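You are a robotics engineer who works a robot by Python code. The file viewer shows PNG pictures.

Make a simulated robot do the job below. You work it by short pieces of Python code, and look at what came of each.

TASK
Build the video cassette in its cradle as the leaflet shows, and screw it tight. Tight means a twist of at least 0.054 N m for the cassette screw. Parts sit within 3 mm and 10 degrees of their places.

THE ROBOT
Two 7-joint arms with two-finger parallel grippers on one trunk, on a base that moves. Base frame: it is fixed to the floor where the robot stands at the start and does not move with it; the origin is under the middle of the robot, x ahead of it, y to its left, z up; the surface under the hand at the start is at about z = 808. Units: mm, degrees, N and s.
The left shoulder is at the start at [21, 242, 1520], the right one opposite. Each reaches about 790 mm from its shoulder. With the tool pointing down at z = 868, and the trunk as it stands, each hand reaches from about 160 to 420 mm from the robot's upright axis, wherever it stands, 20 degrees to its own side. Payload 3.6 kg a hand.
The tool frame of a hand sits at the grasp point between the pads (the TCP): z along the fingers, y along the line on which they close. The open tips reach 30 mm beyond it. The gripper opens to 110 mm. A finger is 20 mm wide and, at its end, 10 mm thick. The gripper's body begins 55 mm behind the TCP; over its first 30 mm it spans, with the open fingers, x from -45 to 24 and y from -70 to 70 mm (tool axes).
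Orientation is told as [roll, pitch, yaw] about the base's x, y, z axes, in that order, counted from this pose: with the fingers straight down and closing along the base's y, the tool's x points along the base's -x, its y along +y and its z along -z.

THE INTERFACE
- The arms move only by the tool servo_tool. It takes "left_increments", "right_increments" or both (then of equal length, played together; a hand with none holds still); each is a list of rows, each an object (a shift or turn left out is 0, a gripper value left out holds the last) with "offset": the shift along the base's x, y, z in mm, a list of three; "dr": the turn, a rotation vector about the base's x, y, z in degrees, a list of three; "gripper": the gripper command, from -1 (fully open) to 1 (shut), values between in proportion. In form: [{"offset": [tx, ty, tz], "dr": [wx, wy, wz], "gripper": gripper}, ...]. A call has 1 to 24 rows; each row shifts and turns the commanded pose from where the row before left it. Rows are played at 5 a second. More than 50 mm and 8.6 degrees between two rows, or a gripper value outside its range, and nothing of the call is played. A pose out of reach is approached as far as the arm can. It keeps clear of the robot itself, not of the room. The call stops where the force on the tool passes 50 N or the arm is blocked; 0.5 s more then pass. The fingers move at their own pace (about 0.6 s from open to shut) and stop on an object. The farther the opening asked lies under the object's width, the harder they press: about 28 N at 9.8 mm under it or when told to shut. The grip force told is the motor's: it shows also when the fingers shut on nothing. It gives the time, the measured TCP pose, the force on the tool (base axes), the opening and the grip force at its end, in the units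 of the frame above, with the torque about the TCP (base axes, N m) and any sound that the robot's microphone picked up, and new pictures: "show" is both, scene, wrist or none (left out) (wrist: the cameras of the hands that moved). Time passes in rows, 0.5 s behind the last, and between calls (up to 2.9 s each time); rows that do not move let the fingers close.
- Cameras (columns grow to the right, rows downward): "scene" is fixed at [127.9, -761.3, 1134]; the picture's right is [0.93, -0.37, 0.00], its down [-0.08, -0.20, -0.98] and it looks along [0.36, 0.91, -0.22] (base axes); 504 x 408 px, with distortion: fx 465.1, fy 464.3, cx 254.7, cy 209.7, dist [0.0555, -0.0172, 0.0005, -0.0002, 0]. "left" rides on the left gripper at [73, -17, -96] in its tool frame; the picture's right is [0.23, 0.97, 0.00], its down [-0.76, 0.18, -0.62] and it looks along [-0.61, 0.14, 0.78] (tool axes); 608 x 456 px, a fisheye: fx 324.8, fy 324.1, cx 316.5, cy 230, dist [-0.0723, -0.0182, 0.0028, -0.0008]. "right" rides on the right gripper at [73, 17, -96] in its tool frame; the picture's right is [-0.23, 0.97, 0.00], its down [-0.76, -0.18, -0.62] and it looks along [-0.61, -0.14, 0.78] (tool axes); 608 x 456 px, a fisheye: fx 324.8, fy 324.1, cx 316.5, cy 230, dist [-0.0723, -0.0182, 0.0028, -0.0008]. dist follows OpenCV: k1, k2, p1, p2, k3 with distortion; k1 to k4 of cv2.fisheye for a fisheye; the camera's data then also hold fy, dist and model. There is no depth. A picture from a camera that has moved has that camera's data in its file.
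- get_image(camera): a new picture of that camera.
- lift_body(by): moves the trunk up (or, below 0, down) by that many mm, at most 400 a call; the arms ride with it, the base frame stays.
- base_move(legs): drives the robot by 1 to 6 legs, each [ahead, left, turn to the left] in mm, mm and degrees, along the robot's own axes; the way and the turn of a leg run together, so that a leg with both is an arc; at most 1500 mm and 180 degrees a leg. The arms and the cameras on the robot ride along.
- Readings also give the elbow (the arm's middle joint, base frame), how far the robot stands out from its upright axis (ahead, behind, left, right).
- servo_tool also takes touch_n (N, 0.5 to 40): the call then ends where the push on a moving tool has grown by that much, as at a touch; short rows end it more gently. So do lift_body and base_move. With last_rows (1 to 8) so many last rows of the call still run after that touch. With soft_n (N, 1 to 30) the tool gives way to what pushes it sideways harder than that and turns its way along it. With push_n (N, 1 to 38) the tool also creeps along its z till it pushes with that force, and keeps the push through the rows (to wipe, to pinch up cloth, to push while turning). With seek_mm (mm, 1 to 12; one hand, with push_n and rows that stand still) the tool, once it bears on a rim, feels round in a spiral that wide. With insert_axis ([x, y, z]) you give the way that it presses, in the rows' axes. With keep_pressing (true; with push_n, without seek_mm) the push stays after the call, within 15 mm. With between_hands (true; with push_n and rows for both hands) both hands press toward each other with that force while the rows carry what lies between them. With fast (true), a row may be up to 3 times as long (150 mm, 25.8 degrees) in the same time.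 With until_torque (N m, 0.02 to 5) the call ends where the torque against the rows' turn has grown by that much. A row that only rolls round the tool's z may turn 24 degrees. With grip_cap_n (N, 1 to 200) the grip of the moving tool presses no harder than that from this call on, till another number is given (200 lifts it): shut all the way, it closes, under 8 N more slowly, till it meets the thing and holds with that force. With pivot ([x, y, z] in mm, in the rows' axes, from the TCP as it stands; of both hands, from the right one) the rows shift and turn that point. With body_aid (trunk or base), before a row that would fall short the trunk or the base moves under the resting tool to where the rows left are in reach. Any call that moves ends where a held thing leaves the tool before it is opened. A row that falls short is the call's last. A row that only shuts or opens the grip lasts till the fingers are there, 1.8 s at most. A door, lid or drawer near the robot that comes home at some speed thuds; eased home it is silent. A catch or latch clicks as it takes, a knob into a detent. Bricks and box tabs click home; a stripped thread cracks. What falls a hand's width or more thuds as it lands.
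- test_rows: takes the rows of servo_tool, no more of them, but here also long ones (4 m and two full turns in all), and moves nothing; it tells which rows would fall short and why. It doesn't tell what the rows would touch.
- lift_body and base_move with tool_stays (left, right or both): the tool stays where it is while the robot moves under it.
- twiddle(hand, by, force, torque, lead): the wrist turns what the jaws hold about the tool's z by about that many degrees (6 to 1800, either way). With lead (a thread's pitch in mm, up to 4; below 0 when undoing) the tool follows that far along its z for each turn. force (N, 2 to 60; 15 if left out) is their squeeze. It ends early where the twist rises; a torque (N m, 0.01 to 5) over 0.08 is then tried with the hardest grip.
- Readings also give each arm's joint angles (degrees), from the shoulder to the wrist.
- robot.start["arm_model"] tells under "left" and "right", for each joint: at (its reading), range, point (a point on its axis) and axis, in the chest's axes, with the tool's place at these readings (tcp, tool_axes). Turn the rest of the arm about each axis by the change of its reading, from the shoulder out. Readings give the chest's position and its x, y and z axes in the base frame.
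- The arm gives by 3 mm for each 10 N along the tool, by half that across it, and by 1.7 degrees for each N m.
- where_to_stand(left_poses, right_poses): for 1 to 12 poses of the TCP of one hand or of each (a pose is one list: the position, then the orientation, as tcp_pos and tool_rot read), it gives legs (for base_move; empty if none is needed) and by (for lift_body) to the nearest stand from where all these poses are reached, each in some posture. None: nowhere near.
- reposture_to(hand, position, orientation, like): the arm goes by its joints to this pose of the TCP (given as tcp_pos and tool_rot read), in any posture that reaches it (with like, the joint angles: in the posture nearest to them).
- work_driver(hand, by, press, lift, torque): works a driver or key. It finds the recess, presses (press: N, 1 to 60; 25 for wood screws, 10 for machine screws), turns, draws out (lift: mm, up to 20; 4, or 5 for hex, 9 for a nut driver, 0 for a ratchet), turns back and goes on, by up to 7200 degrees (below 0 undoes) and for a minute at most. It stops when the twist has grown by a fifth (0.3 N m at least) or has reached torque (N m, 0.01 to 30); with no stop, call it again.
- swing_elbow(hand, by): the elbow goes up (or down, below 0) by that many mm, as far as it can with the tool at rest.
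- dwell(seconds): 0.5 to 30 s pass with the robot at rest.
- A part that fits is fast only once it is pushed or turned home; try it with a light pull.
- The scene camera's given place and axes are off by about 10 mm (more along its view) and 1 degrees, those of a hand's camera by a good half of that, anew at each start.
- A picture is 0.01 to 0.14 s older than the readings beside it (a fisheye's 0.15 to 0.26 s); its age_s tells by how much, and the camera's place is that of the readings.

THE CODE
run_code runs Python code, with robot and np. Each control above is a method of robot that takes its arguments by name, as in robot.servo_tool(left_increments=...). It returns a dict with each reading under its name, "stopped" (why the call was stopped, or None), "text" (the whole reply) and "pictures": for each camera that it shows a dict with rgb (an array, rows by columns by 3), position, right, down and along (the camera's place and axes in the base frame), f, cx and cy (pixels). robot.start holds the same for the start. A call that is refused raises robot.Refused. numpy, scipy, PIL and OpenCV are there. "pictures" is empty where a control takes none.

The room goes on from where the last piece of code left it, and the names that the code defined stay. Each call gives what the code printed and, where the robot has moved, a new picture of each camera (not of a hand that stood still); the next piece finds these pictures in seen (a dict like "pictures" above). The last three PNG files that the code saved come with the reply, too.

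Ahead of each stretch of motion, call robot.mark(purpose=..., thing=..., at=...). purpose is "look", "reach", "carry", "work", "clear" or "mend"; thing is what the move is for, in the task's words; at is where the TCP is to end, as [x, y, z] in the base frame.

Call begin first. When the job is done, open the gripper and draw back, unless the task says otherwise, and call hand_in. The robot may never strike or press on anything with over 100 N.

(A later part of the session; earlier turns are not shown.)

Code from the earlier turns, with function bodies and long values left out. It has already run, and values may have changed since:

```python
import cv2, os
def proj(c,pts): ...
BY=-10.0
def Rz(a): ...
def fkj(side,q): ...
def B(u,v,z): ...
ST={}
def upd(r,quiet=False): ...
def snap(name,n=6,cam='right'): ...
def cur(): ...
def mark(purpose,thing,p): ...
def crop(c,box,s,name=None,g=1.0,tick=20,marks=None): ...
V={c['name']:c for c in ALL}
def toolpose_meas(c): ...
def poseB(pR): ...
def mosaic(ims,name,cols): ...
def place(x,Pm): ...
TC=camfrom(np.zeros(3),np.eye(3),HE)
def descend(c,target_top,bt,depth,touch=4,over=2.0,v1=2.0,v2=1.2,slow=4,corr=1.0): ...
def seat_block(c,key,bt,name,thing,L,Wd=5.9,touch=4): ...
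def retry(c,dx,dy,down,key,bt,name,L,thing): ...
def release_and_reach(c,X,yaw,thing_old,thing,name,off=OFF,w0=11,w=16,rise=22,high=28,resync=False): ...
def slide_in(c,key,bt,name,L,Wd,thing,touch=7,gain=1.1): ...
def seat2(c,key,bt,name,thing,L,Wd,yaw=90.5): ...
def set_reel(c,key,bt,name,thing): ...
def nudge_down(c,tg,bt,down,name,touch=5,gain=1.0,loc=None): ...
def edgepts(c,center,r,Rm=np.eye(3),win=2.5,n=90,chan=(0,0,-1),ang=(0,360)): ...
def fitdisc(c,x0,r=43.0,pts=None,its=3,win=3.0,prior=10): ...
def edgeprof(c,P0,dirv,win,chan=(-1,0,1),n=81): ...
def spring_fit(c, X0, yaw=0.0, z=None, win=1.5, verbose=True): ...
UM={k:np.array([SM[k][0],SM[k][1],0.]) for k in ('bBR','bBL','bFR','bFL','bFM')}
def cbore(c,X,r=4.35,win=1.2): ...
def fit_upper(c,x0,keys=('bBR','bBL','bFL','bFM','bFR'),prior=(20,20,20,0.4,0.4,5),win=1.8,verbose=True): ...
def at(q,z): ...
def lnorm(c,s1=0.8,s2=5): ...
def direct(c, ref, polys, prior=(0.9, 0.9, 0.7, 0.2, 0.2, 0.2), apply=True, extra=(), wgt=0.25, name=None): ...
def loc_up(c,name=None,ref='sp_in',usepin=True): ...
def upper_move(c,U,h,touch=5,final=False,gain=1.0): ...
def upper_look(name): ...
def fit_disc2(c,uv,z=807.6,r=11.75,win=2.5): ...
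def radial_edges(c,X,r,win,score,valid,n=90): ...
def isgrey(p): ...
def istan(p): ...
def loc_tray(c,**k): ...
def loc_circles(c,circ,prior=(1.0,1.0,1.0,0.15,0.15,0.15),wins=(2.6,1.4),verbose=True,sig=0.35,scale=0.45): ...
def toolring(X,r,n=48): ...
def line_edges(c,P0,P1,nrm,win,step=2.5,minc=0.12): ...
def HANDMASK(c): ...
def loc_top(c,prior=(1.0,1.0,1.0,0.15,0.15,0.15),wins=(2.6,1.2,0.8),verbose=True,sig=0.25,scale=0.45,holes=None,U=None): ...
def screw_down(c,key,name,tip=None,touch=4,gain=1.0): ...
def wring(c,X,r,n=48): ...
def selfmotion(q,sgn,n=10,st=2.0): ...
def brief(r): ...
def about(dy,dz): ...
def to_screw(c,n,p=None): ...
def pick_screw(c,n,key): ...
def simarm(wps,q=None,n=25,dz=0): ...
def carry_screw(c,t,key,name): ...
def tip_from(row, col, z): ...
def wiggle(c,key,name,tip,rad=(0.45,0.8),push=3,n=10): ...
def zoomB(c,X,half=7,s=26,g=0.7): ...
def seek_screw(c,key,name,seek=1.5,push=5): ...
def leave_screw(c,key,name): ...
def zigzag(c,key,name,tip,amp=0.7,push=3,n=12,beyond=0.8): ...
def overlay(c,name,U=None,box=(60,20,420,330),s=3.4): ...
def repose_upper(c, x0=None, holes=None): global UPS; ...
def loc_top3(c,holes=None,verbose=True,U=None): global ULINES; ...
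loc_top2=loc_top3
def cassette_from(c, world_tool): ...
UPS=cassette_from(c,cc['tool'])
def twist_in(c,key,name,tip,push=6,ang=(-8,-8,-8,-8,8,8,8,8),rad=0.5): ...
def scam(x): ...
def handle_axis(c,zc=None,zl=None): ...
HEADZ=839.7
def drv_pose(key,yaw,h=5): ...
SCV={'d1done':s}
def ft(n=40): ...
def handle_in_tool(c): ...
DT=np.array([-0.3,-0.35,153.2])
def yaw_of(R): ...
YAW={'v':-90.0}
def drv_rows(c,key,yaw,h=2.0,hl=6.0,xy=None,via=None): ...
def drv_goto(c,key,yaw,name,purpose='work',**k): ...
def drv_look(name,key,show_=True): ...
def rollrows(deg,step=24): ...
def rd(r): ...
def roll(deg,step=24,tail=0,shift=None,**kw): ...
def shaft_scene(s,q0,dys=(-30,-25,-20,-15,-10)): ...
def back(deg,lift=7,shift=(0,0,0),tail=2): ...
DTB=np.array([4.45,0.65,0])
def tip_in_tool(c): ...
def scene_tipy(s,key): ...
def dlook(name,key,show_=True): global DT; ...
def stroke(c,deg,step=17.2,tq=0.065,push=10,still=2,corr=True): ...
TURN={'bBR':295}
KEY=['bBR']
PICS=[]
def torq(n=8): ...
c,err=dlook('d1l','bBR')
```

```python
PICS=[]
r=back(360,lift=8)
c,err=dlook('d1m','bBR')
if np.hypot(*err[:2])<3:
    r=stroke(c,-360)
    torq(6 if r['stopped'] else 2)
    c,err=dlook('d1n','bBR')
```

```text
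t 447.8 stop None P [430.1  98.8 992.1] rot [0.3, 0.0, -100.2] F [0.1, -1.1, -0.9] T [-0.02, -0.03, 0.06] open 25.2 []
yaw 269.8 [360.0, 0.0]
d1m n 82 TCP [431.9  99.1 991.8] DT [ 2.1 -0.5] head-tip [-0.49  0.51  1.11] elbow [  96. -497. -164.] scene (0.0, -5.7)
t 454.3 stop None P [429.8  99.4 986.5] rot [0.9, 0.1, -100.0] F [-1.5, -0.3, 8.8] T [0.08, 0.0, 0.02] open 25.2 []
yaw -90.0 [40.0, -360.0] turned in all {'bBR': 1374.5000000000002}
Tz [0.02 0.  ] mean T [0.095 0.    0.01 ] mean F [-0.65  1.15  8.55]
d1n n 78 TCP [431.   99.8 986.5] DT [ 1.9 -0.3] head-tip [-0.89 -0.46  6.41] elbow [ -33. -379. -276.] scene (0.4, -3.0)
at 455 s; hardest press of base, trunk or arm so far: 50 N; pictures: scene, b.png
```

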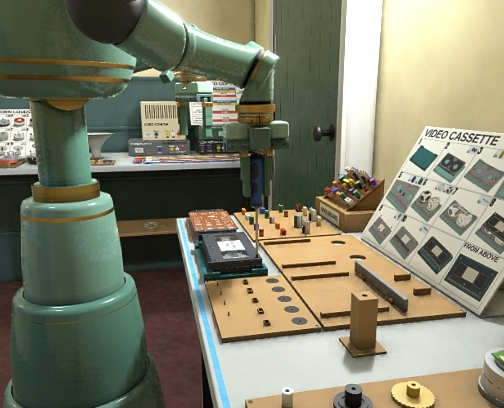

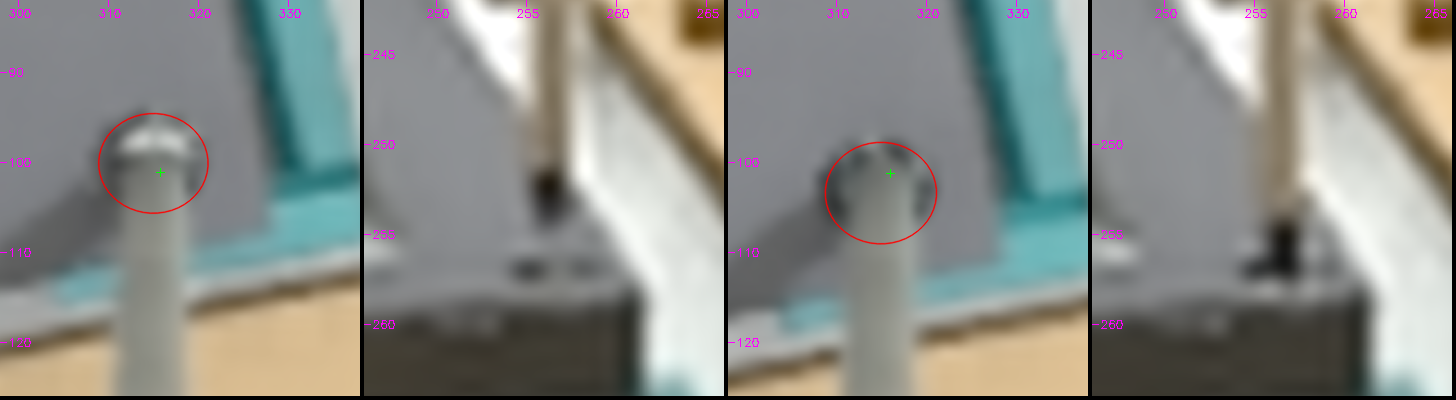

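```python
for n in ['d1c','d1e','d1f','d1g','d1h','d1i','d1j','d1k','d1l','d1m','d1n']:
    a,b=handle_in_tool(V[n]);print(n,np.round(a[:2],2),np.round(b[:2],2),np.round(poseB(V[n]['tool'])[0],1),np.round(poseB(toolpose_meas(V[n]))[0],1))
ims=[zoomB(V[n],place(UPS,UM['bBR']),half=7,s=24,g=0.7) for n in ['d1h','d1j','d1l','d1n','d1i','d1k','d1m']]
mosaic(ims,'a.png',4)
q0=proj(V['scn'],B(*place(UPS,UM['bBR'])))
ims=[crop(SCV[n],(q0[0]-8,q0[1]-60,q0[0]+8,q0[1]+5),11,None,g=0.7,tick=5) for n in ['d1h','d1j','d1l','d1n','d1i','d1k','d1m']]
mosaic(ims,'b.png',7)
```

```text
d1c [ 0.14 -0.23] [-2.18 -0.63] [431.1  98.9 996.5] [429.4  99.2 995.6]
d1e [ 0.08 -0.33] [-2.2  -0.64] [431.9 101.3 990.3] [429.9 101.5 989.7]
d1f [ 0.55 -0.25] [-2.74 -1.06] [431.5 104.2 988.3] [431.3 103.7 989.1]
d1g [ 0.89 -0.52] [-3.36 -0.79] [432.5 100.8 989.1] [431.8 100.3 989.3]
d1h [ 1.28 -0.43] [-3.33 -0.86] [432.4 100.8 989.7] [432.1 100.4 989.5]
d1i [ 1.2  -0.34] [-3.32 -0.84] [432.6 100.  993.9] [431.3  99.4 993.7]
d1j [ 1.06 -0.37] [-3.27 -0.94] [431.5  99.3 987.8] [429.9  99.2 987.6]
d1k [ 1.05 -0.26] [-3.24 -0.87] [431.   98.9 993. ] [429.7  98.3 993.6]
d1l [ 1.01 -0.36] [-3.21 -0.85] [431.   99.4 986.4] [429.4  99.1 986.7]
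d1m [ 1.01 -0.38] [-3.23 -0.82] [431.9  99.  991.2] [429.9  98.8 991.7]
d1n [ 0.99 -0.38] [-3.11 -0.9 ] [431.   99.8 986.4] [429.5  99.5 986.5]
at 455 s; hardest press of base, trunk or arm so far: 50 N; pictures: a.png, b.png
```

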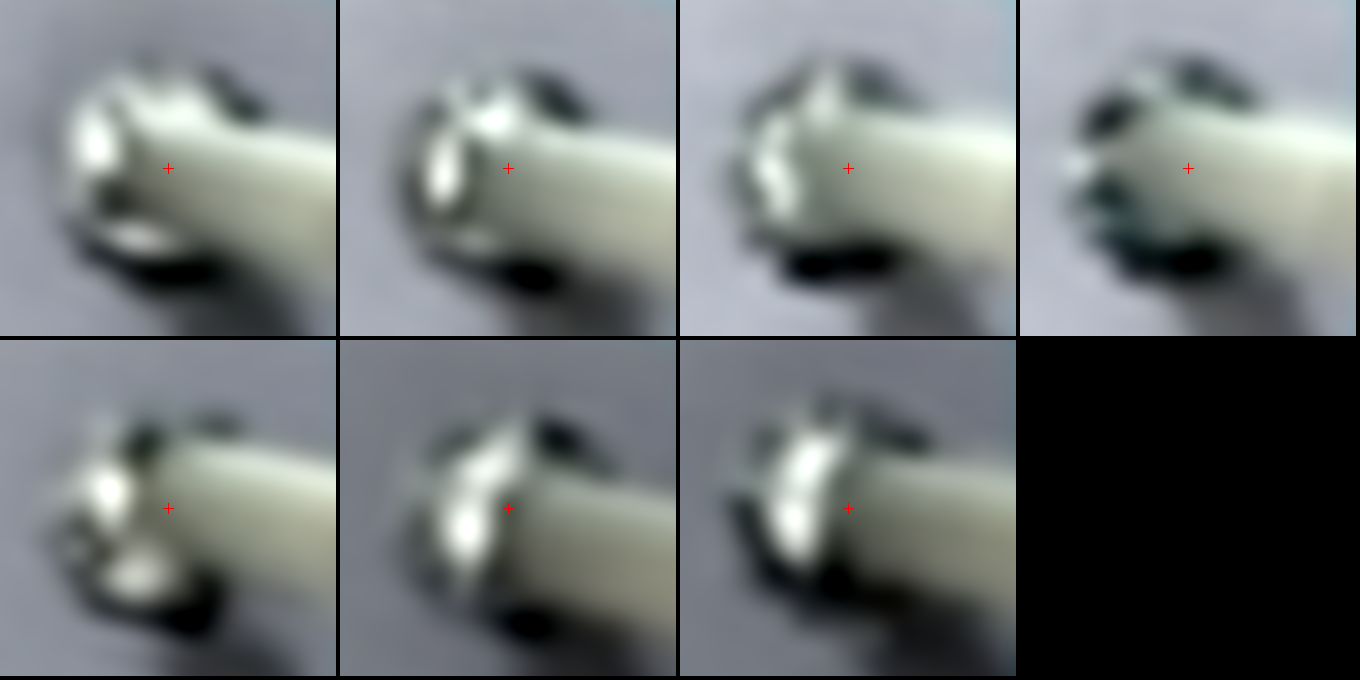

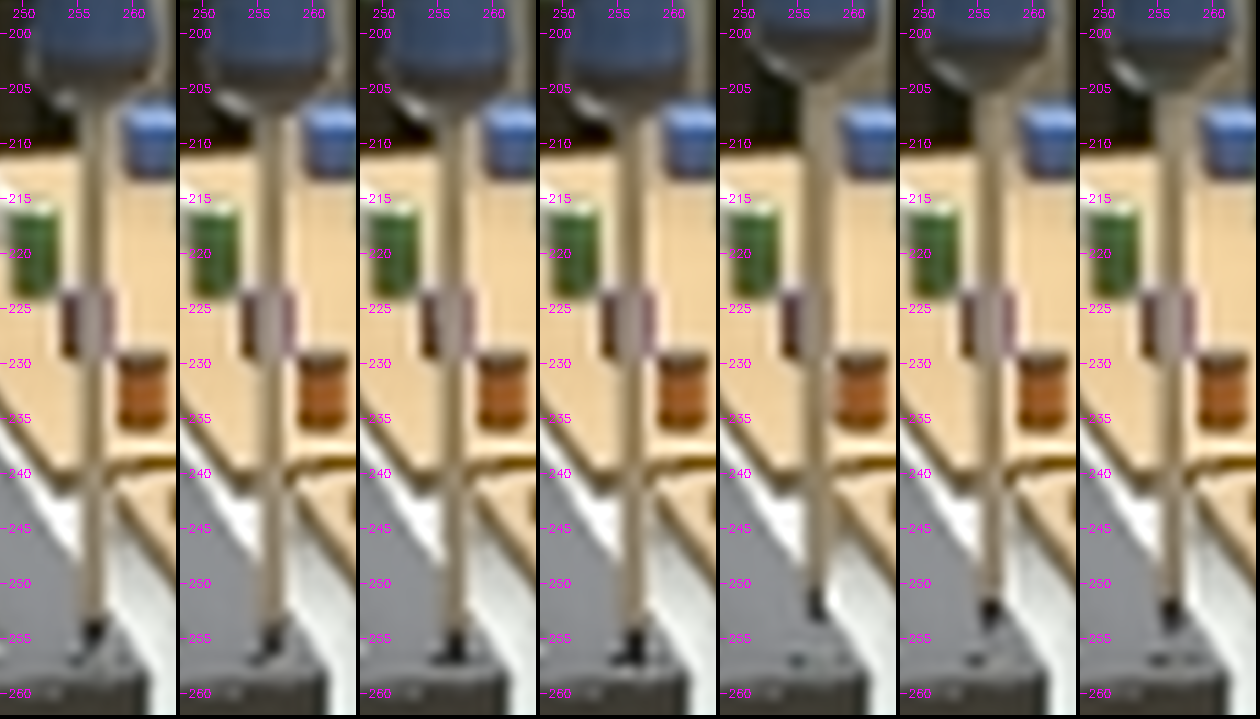

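```python
PICS=[]
r=back(360,lift=8.5)
c,err=dlook('d1o','bBR')
if np.hypot(*err[:2])<3:
    r=stroke(c,-360)
    torq(6 if r['stopped'] else 2)
    c,err=dlook('d1p','bBR')
mosaic([zoomB(V[n],place(UPS,UM['bBR']),half=7,s=24,g=0.7) for n in ['d1m','d1n','d1o','d1p']],'a.png',4)
```

```text
t 459.3 stop None P [430.3  99.3 993.8] rot [0.4, -0.2, -100.1] F [0.5, 0.4, -0.1] T [-0.04, 0.0, 0.0] open 25.2 []
yaw 269.9 [360.0, 0.0]
d1o n 66 TCP [431.1 100.3 993.4] DT [ 2.  -0.3] head-tip [ 0.22 -0.23 -0.48] elbow [  96. -497. -165.] scene (0.0, -5.5)
t 467.4 stop None P [430.8  99.5 988.1] rot [0.5, -0.1, -99.4] F [-0.3, -0.5, 9.8] T [-0.03, 0.09, 0.02] open 25.2 []
yaw -89.4 [40.0, -360.0] turned in all {'bBR': 1733.8000000000002}
Tz [0.02 0.  ] mean T [-0.07   0.095  0.01 ] mean F [-0.6  -0.95  8.55]
d1p n 79 TCP [431.8 100.1 987.6] DT [ 2.  -0.3] head-tip [-0.91 -0.18  5.27] elbow [ -30. -383. -275.] scene (0.4, -3.0)
at 468 s; hardest press of base, trunk or arm so far: 50 N; pictures: scene, b.png, a.png
```

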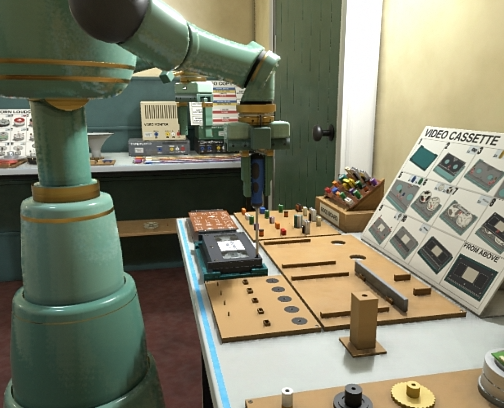

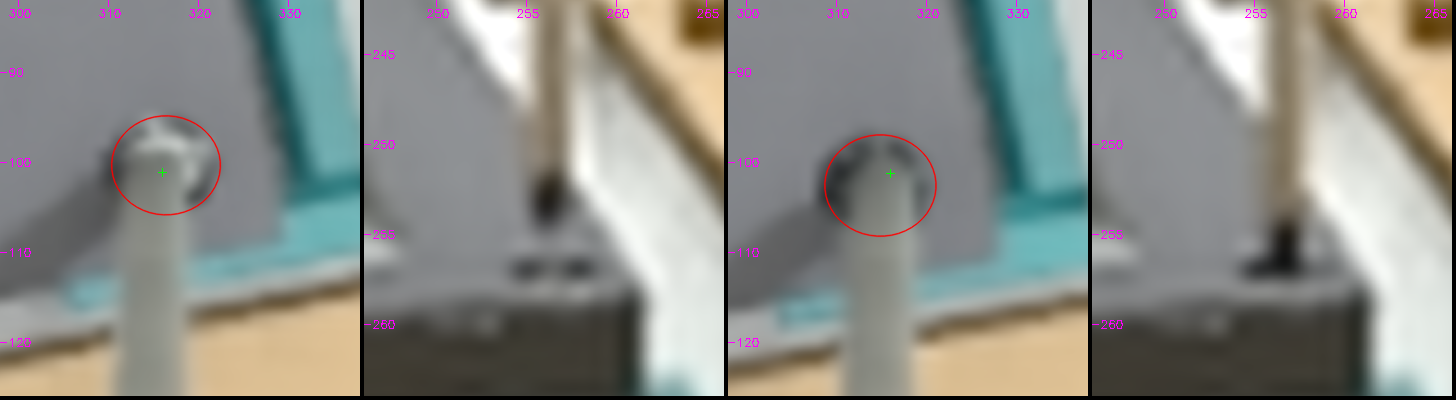

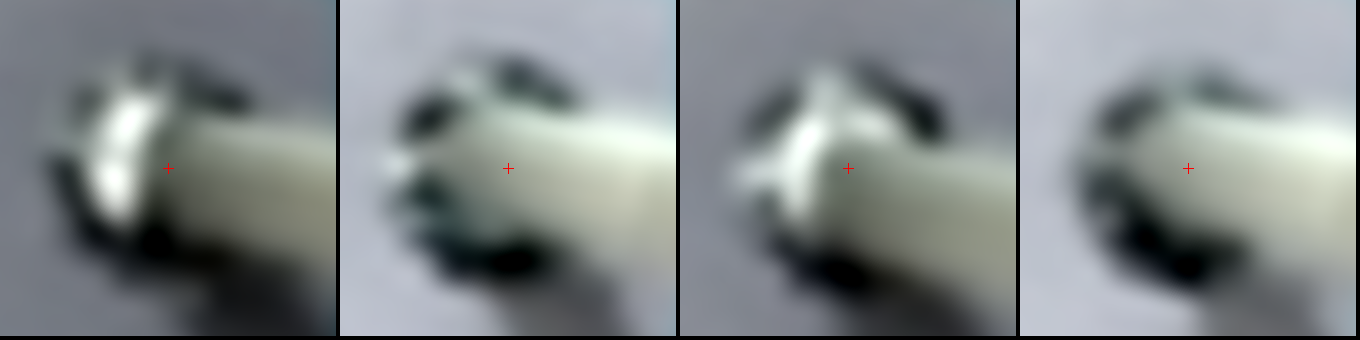

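```python
print(r['text'])
q0=proj(V['scn'],B(*place(UPS,UM['bBR'])))
ims=[crop(SCV[n],(q0[0]-8,q0[1]-60,q0[0]+8,q0[1]+5),11,None,g=0.7,tick=5) for n in ['d1h','d1j','d1l','d1n','d1p']]
mosaic(ims,'b.png',7)
def handle_y(s,key):
    q0=proj(V['scn'],B(*place(UPS,UM[key])));f=np.asarray(s['f32'],np.float32);y0=int(q0[1])-62
    col=f[y0:y0+16,int(round(q0[0]))-1:int(round(q0[0]))+2].mean(1);return np.round(col[:,0]-col[:,2])
for n in ['d1f','d1g','d1h','d1j','d1l','d1n','d1p']: print(n,handle_y(SCV[n],'bBR'))
```

```text
time: 467.4
left_tcp_pos: [433.5, 419.5, 1064.9]
left_tool_rot: [-0.1, 0.0, 15.1]
left_ft_force: [1.5, -0.3, 0.1]
left_torque: [-0.02, 0.0, -0.02]
left_opening: 110.0
left_finger_force: 0.1
left_joint angles: [8.9, -2.9, -29.7, 95.0, 49.4, -130.9, 77.8]
left_elbow: [157.1, 492.4, 1211.7]
right_tcp_pos: [441.5, 23.2, 988.1]
right_tool_rot: [0.5, -0.1, -99.4]
right_ft_force: [-0.3, -0.5, 9.8]
right_torque: [-0.03, 0.09, 0.02]
right_opening: 25.2
right_finger_force: 27.7
right_joint angles: [-16.0, 27.8, -10.6, 104.2, 52.7, -98.2, 160.6]
right_elbow: [195.9, -112.4, 1246.3]
right joints allow a turn about the tool's z of: [40.0, -360.0]
trunk travel left (down, up): [-633.0, 130.0]
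robot x, y, heading: [121.3, 266.3, 15.3]
stands out: [393.0, 297.0, 302.0, 452.0]
chest position: [122.5, 266.0, 1518.6]
chest axes: [[0.9657, 0.2597, -0.0038], [-0.2597, 0.9657, -0.0004], [0.0036, 0.0014, 1.0]]
hardest press of base, trunk or arm so far: 50 N
stops so far: 2
d1f [-30. -31. -32. -33. -34. -32. -24.  -9.   3.   8.   9.  11.  16.  21.  26.  34.]
d1g [  3.  -5. -18. -28. -33. -35. -30. -17.  -2.   7.   9.  12.  19.  26.  31.  38.]
d1h [-34. -35. -35. -36. -37. -36. -30. -16.  -1.   8.  11.  13.  16.  21.  25.  32.]
d1j [-37. -38. -38. -38. -39. -39. -37. -27. -10.   4.  11.  13.  16.  22.  28.  35.]
d1l [-37. -38. -38. -38. -39. -39. -39. -33. -18.  -0.   9.  12.  14.  19.  26.  35.]
d1n [-36. -36. -37. -37. -37. -38. -38. -33. -18.  -1.   9.  12.  15.  21.  29.  37.]
d1p [-34. -35. -37. -38. -38. -39. -38. -31. -16.   1.  10.  12.  14.  18.  24.  32.]
at 468 s; hardest press of base, trunk or arm so far: 50 N; pictures: b.png
```

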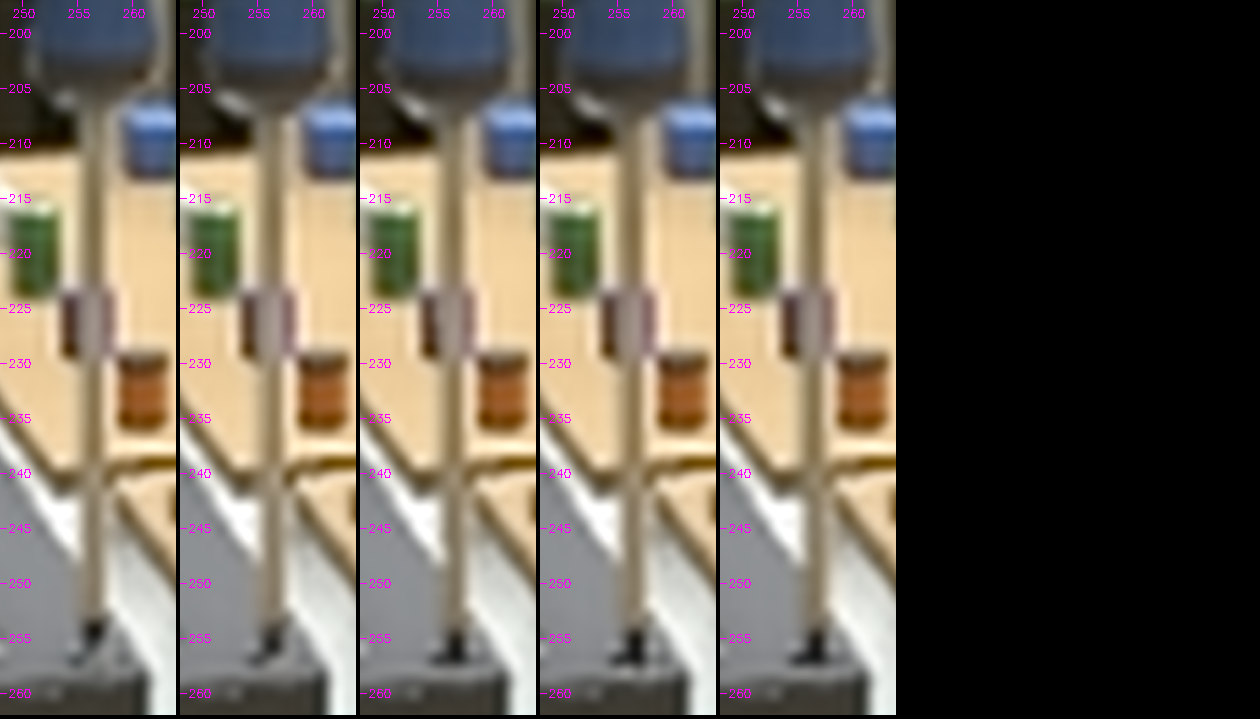

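```python
def final(deg,step=3,tq=0.07,push=20,still=3):
    n=int(np.ceil(abs(deg)/step));rows=[{}]*still+[{'dr':[0,0,float(deg/n)]}]*n
    r=robot.servo_tool(right_increments=rows,push_n=push,until_torque=tq);upd(r,True);rd(r)
    y=r['right_tool_rot'][2]+10;y0=YAW['v'];YAW['v']=y0+deg/2+((y-y0-deg/2+180)%360-180);print('yaw',round(YAW['v'],1),'turned',round(y0-YAW['v'],1),[l for l in r['text'].split('\n') if 'stopped' in l]);return r
r=final(-33)
torq(10)
PICS=[];c,err=dlook('d1q','bBR');print(handle_y(SCV['d1q'],'bBR'))
```

```text
t 471.9 stop stopped in row 10 (right hand): the torque grew by the amount asked; the commanded pose is now the measured one P [431.5  99.4 986.8] rot [0.0, 0.2, -118.4] F [0.5, 0.2, 0.7] T [0.05, 0.06, 0.01] open 25.2 []
yaw -108.4 turned 19.0 ['stopped in row 10 (right hand): the torque grew by the amount asked; the commanded pose is now the measured one']
Tz [-0.01 -0.01  0.05  0.02 -0.01  0.03 -0.01 -0.01 -0.04 -0.01] mean T [0.009 0.009 0.   ] mean F [-0.1   0.04  0.81]
d1q n 88 TCP [432.3  99.9 986.5] DT [ 2.1 -1. ] head-tip [-0.93 -0.7   6.36] elbow [ -38. -350. -288.] scene (1.2, -3.1)
[-45. -47. -47. -48. -48. -49. -48. -40. -22.  -4.   7.  11.  14.  18.  25.  35.]
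at 477 s; hardest press of base, trunk or arm so far: 50 N; pictures: scene, right, b.png
```

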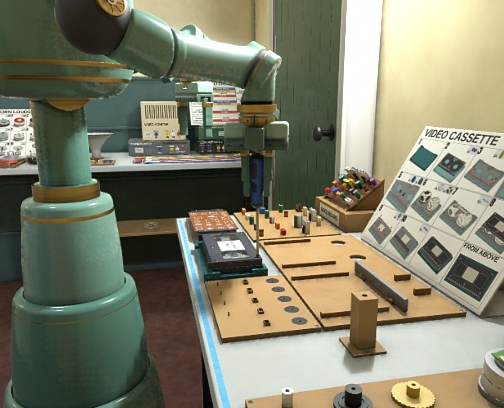

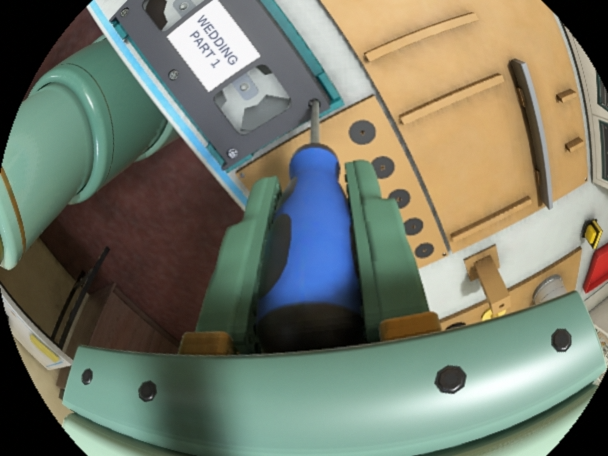

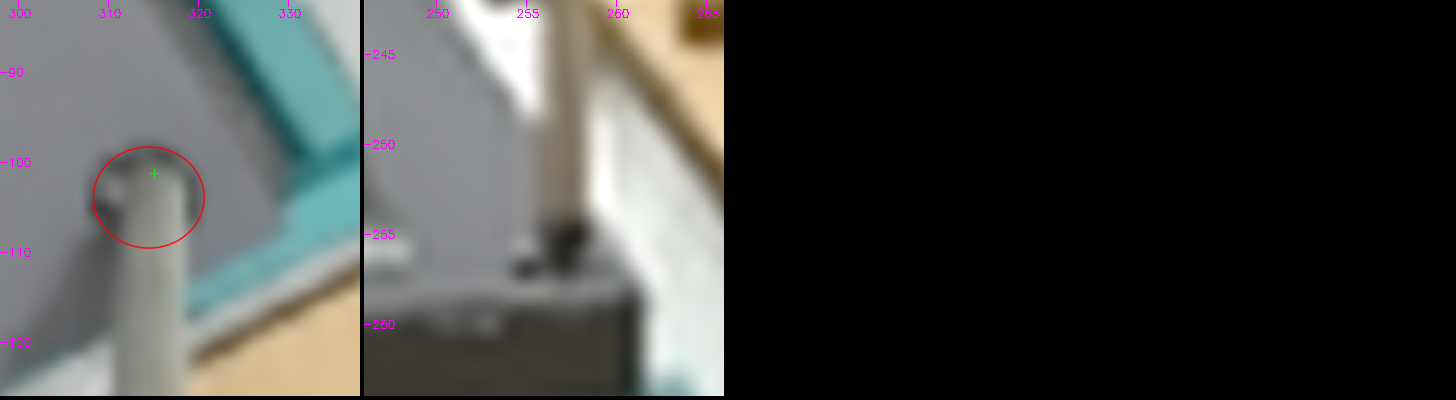

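```python
for i in range(4):
    r=final(-4,step=2,tq=0.11,push=20,still=3 if i==0 else 0)
    if r['stopped']: break
    t=torq(8)
    if t>0.055: break
PICS=[];c,err=dlook('d1r','bBR');print(handle_y(SCV['d1r'],'bBR'))
```

```text
t 478.4 stop None P [432.  100.6 987.3] rot [-0.1, 0.3, -122.4] F [-0.7, 0.1, 17.3] T [0.01, 0.24, 0.04] open 25.2 []
yaw -112.4 turned 4.0 []
Tz [ 0.01 -0.01  0.02  0.02  0.01  0.    0.   -0.01] mean T [0.023 0.181 0.005] mean F [-1.44 -0.29 17.25]
t 483.4 stop None P [432.5 101.1 987.1] rot [0.1, -0.2, -126.2] F [-2.1, -1.4, 20.3] T [-0.01, 0.35, 0.04] open 25.2 []
yaw -116.2 turned 3.8 []
Tz [ 0.   -0.05  0.03 -0.01  0.02  0.04  0.04  0.  ] mean T [0.025 0.255 0.009] mean F [-2.01 -0.34 19.82]
t 488.1 stop None P [431.3 100.1 987.1] rot [0.4, 0.2, -130.2] F [-1.1, -0.4, 19.2] T [0.0, 0.13, 0.05] open 25.2 []
yaw -120.2 turned 4.0 []
Tz [ 0.01 -0.02  0.02 -0.01  0.   -0.01 -0.04 -0.05] mean T [-0.002  0.129 -0.012] mean F [-0.98 -0.14 19.4 ]
t 493.1 stop None P [431.3  99.7 987.1] rot [0.2, 0.4, -134.4] F [-1.7, 0.9, 18.6] T [0.05, 0.08, 0.06] open 25.2 []
yaw -124.4 turned 4.2 []
Tz [ 0.01  0.01  0.    0.03 -0.02  0.02 -0.01 -0.01] mean T [0.046 0.11  0.004] mean F [-1.05  0.04 19.36]
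d1r n 97 TCP [433.  100.  987.1] DT [ 1.3 -0.5] head-tip [-2.87 -0.29  5.8 ] elbow [ -36. -260. -308.] scene (1.4, -2.9)
[-40. -39. -40. -40. -40. -40. -39. -31. -16.   0.   7.   8.   7.   9.  14.  26.]
at 497 s; hardest press of base, trunk or arm so far: 50 N; pictures: scene, right, b.png
```

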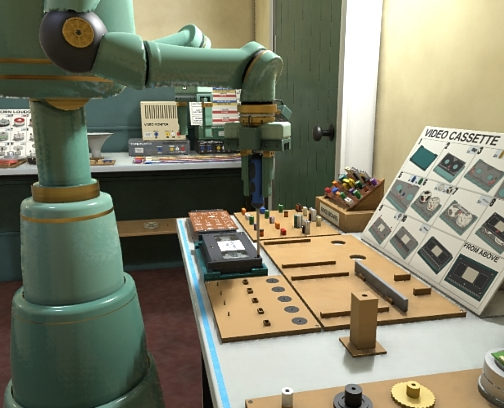

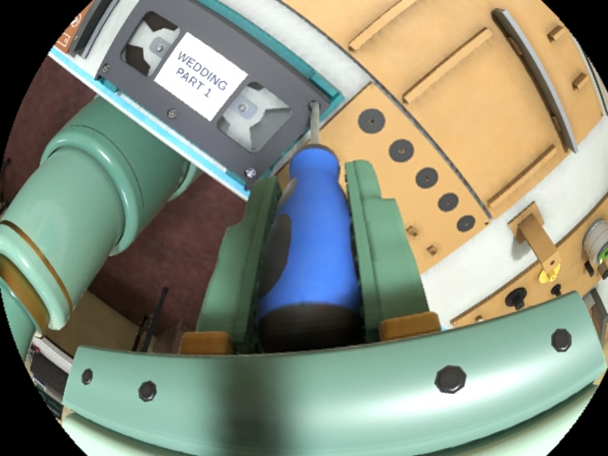

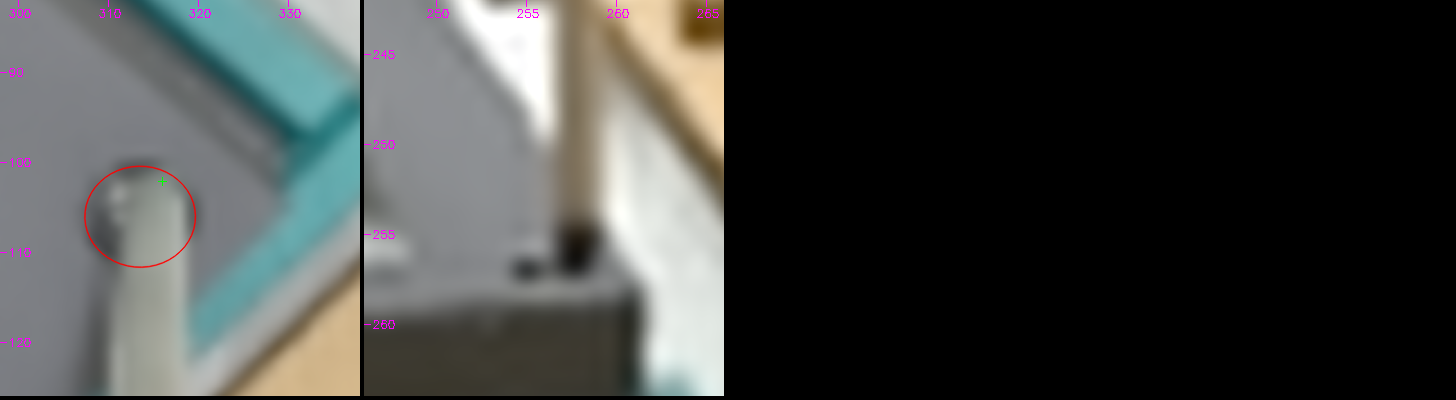

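```python
for n in ['d1c','d1d','d1e']: print(n,handle_y(SCV[n],'bBR'))
mark('work','screw',[431.5,100,996])
r=back(270-YAW['v'],lift=15,shift=(-1.5,0,0))
PICS=[];c,err=dlook('d1s','bBR');print(handle_y(SCV['d1s'],'bBR'))
mosaic([zoomB(V[n],place(UPS,UM[k]),half=7,s=24,g=0.7) for n,k in [('d1r','bBR'),('d1s','bBR'),('d1s','bFR'),('d1r','bFR')]],'a.png',4)
```

```text
d1c [-46. -47. -47. -40. -23.  -3.   8.  11.  13.  18.  23.  26.  28.  29.  31.  36.]
d1d [-44. -46. -48. -48. -41. -24.  -6.   5.   7.   8.  12.  17.  21.  24.  27.  34.]
d1e [-39. -43. -47. -49. -49. -46. -34. -15.   1.   8.   9.  12.  17.  22.  27.  36.]
t 501.9 stop None P [430.7 100.  994.8] rot [0.4, 0.0, -100.2] F [-0.1, 0.6, -1.1] T [0.01, -0.02, 0.0] open 25.2 []
yaw 269.8 [360.0, 0.0]
d1s n 81 TCP [430.7 100.2 994.5] DT [ 0.8 -0.5] head-tip [ 0.76  0.74 -1.64] elbow [  79. -494. -176.] scene (-0.1, -6.5)
[-41. -41. -41. -35. -19.  -2.   8.   9.  12.  18.  26.  32.  34.  35.  36.  40.]
at 502 s; hardest press of base, trunk or arm so far: 50 N; pictures: scene, right, b.png, a.png
```

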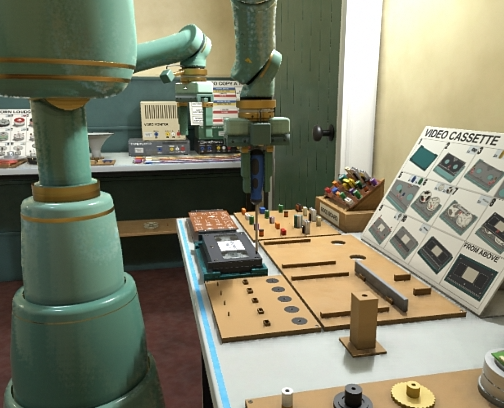

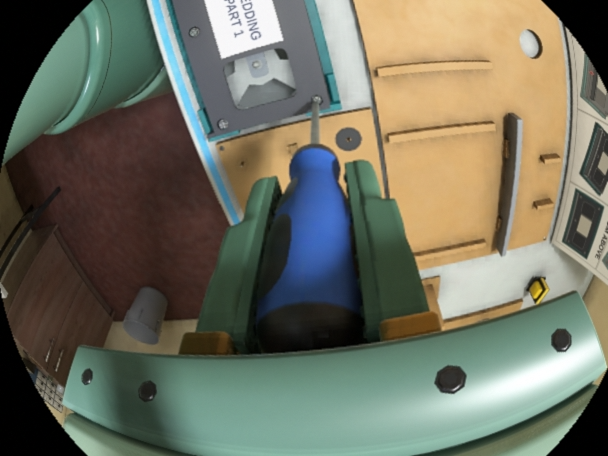

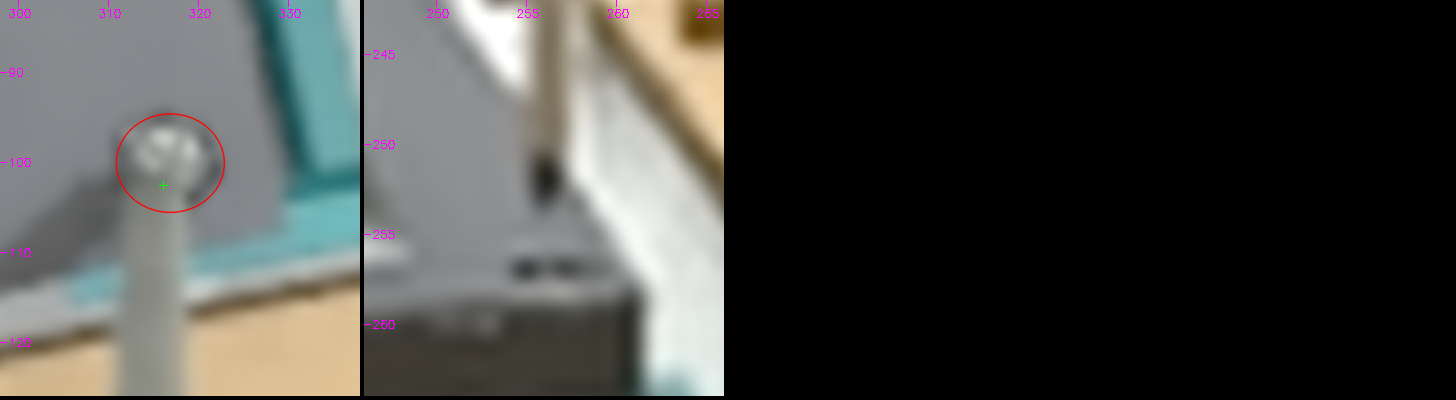

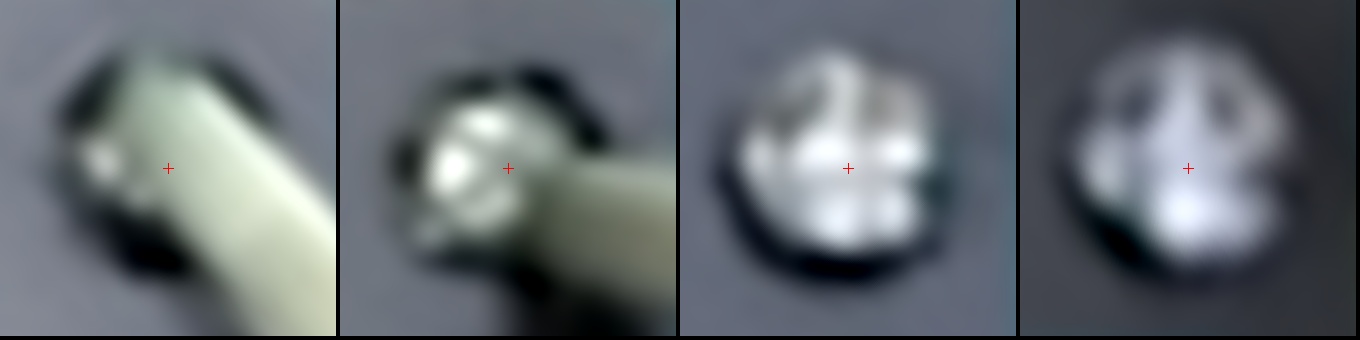

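```python
def hy(s,key):
    d=handle_y(s,key);k=np.where((d[:-1]<-15)&(d[1:]>=-15))[0]
    if not len(k): return None
    k=k[-1];return round(float(k+(-15-d[k])/(d[k+1]-d[k])),2)
mark('work','screw',[431.5,100.8,986])
r=robot.servo_tool(right_increments=[{'offset':[float(x) for x in Rz(BY)@np.r_[err[:2],0]]}]+[{}]*8,push_n=8);upd(r,True);rd(r)
PICS=[];c,err=dlook('d1t','bBR');print(hy(SCV['d1t'],'bBR'))
```

```text
t 503.8 stop None P [431.3 100.1 987. ] rot [0.3, -0.1, -100.2] F [-0.9, -0.1, 6.1] T [0.0, 0.08, -0.04] open 25.2 []
d1t n 76 TCP [431.6 100.9 986.9] DT [ 0.7 -0.2] head-tip [-0.26  0.55  5.96] elbow [  82. -491. -179.] scene (0.3, -3.1)
8.06
at 504 s; hardest press of base, trunk or arm so far: 50 N; pictures: scene, right, b.png
```

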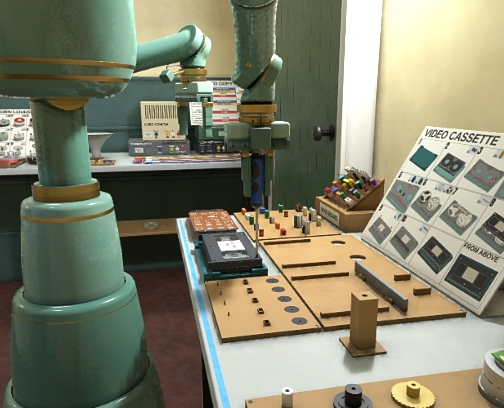

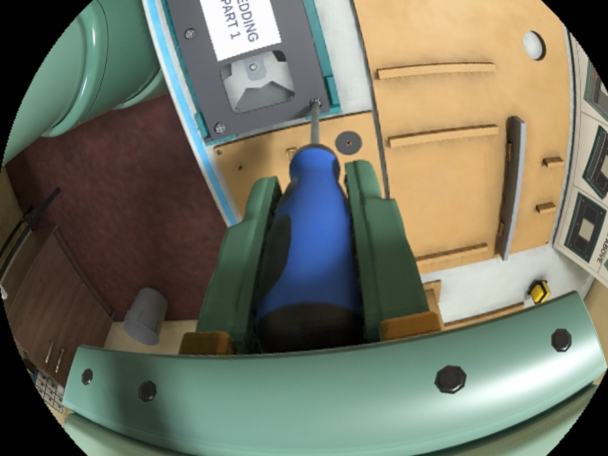

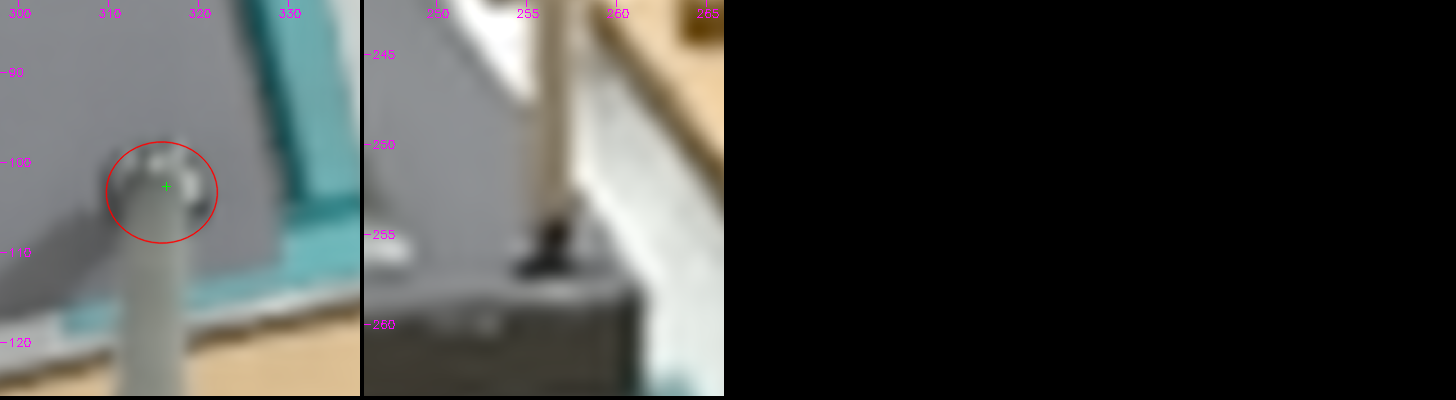

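```python
r=final(-100,step=5,tq=0.07,push=20,still=2)
c,err=dlook('d1u','bBR');print(hy(SCV['d1u'],'bBR'))
```

```text
t 505.1 stop stopped in row 5 (right hand): the torque grew by the amount asked; the commanded pose is now the measured one P [433.6 100.9 986.7] rot [-0.1, 0.1, -103.5] F [0.0, -0.4, 1.7] T [0.08, 0.03, 0.0] open 25.2 []
yaw 266.5 turned 3.3 ['stopped in row 5 (right hand): the torque grew by the amount asked; the commanded pose is now the measured one']
d1u n 75 TCP [433.4 100.9 986.5] DT [ 0.4 -0.9] head-tip [-0.43  0.08  6.44] elbow [  84. -491. -178.] scene (0.5, -2.8)
8.0
at 505 s; hardest press of base, trunk or arm so far: 50 N; pictures: scene, right, b.png
```

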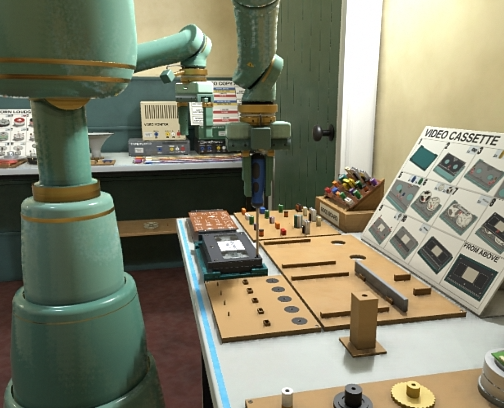

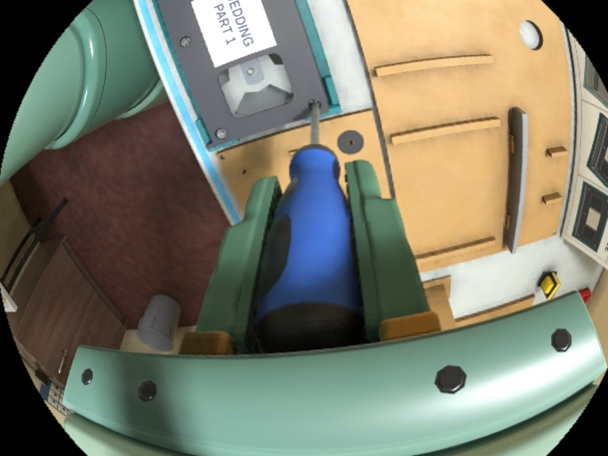

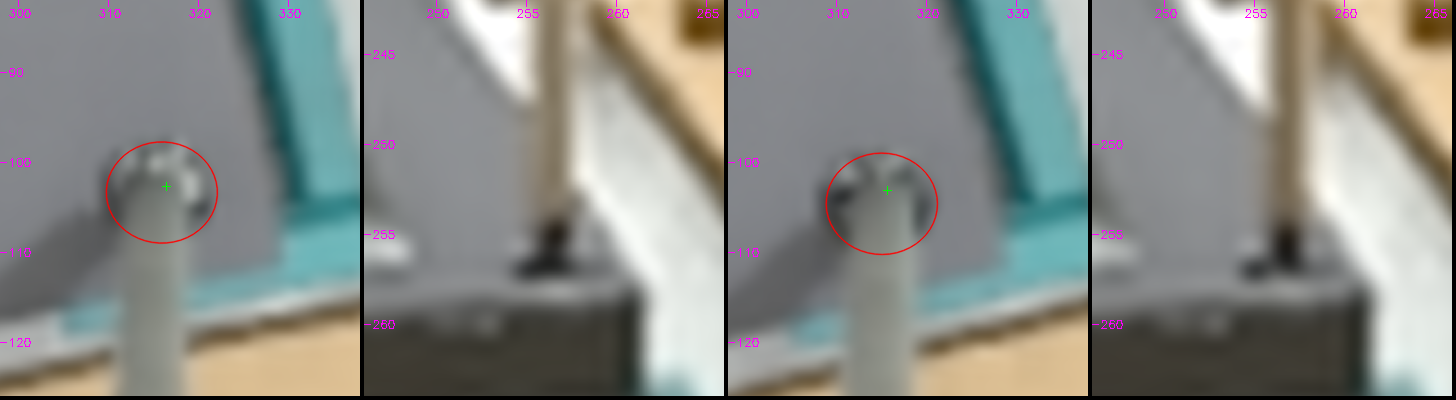

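```python
r=final(-36,step=2,tq=0.07,push=20,still=6)
c,err=dlook('d1v','bBR');print(hy(SCV['d1v'],'bBR'))
mosaic([zoomB(V[n],place(UPS,UM[k]),half=7,s=24,g=0.7) for n,k in [('d1s','bBR'),('d1t','bBR'),('d1u','bBR'),('d1v','bBR')]],'a.png',4)
```

```text
t 508.3 stop stopped in row 11 (right hand): the torque grew by the amount asked; the commanded pose is now the measured one P [433.9 100.9 987.8] rot [-0.2, 0.1, -110.7] F [-0.1, -0.8, 1.1] T [0.0, 0.07, -0.02] open 25.2 []
yaw 259.3 turned 7.2 ['stopped in row 11 (right hand): the torque grew by the amount asked; the commanded pose is now the measured one']
d1v n 77 TCP [434.5 101.3 987.4] DT [ 0.2 -0.9] head-tip [-1.28 -0.21  5.5 ] elbow [  83. -491. -179.] scene (1.1, -3.0)
8.12
at 508 s; hardest press of base, trunk or arm so far: 50 N; pictures: scene, right, b.png, a.png
```

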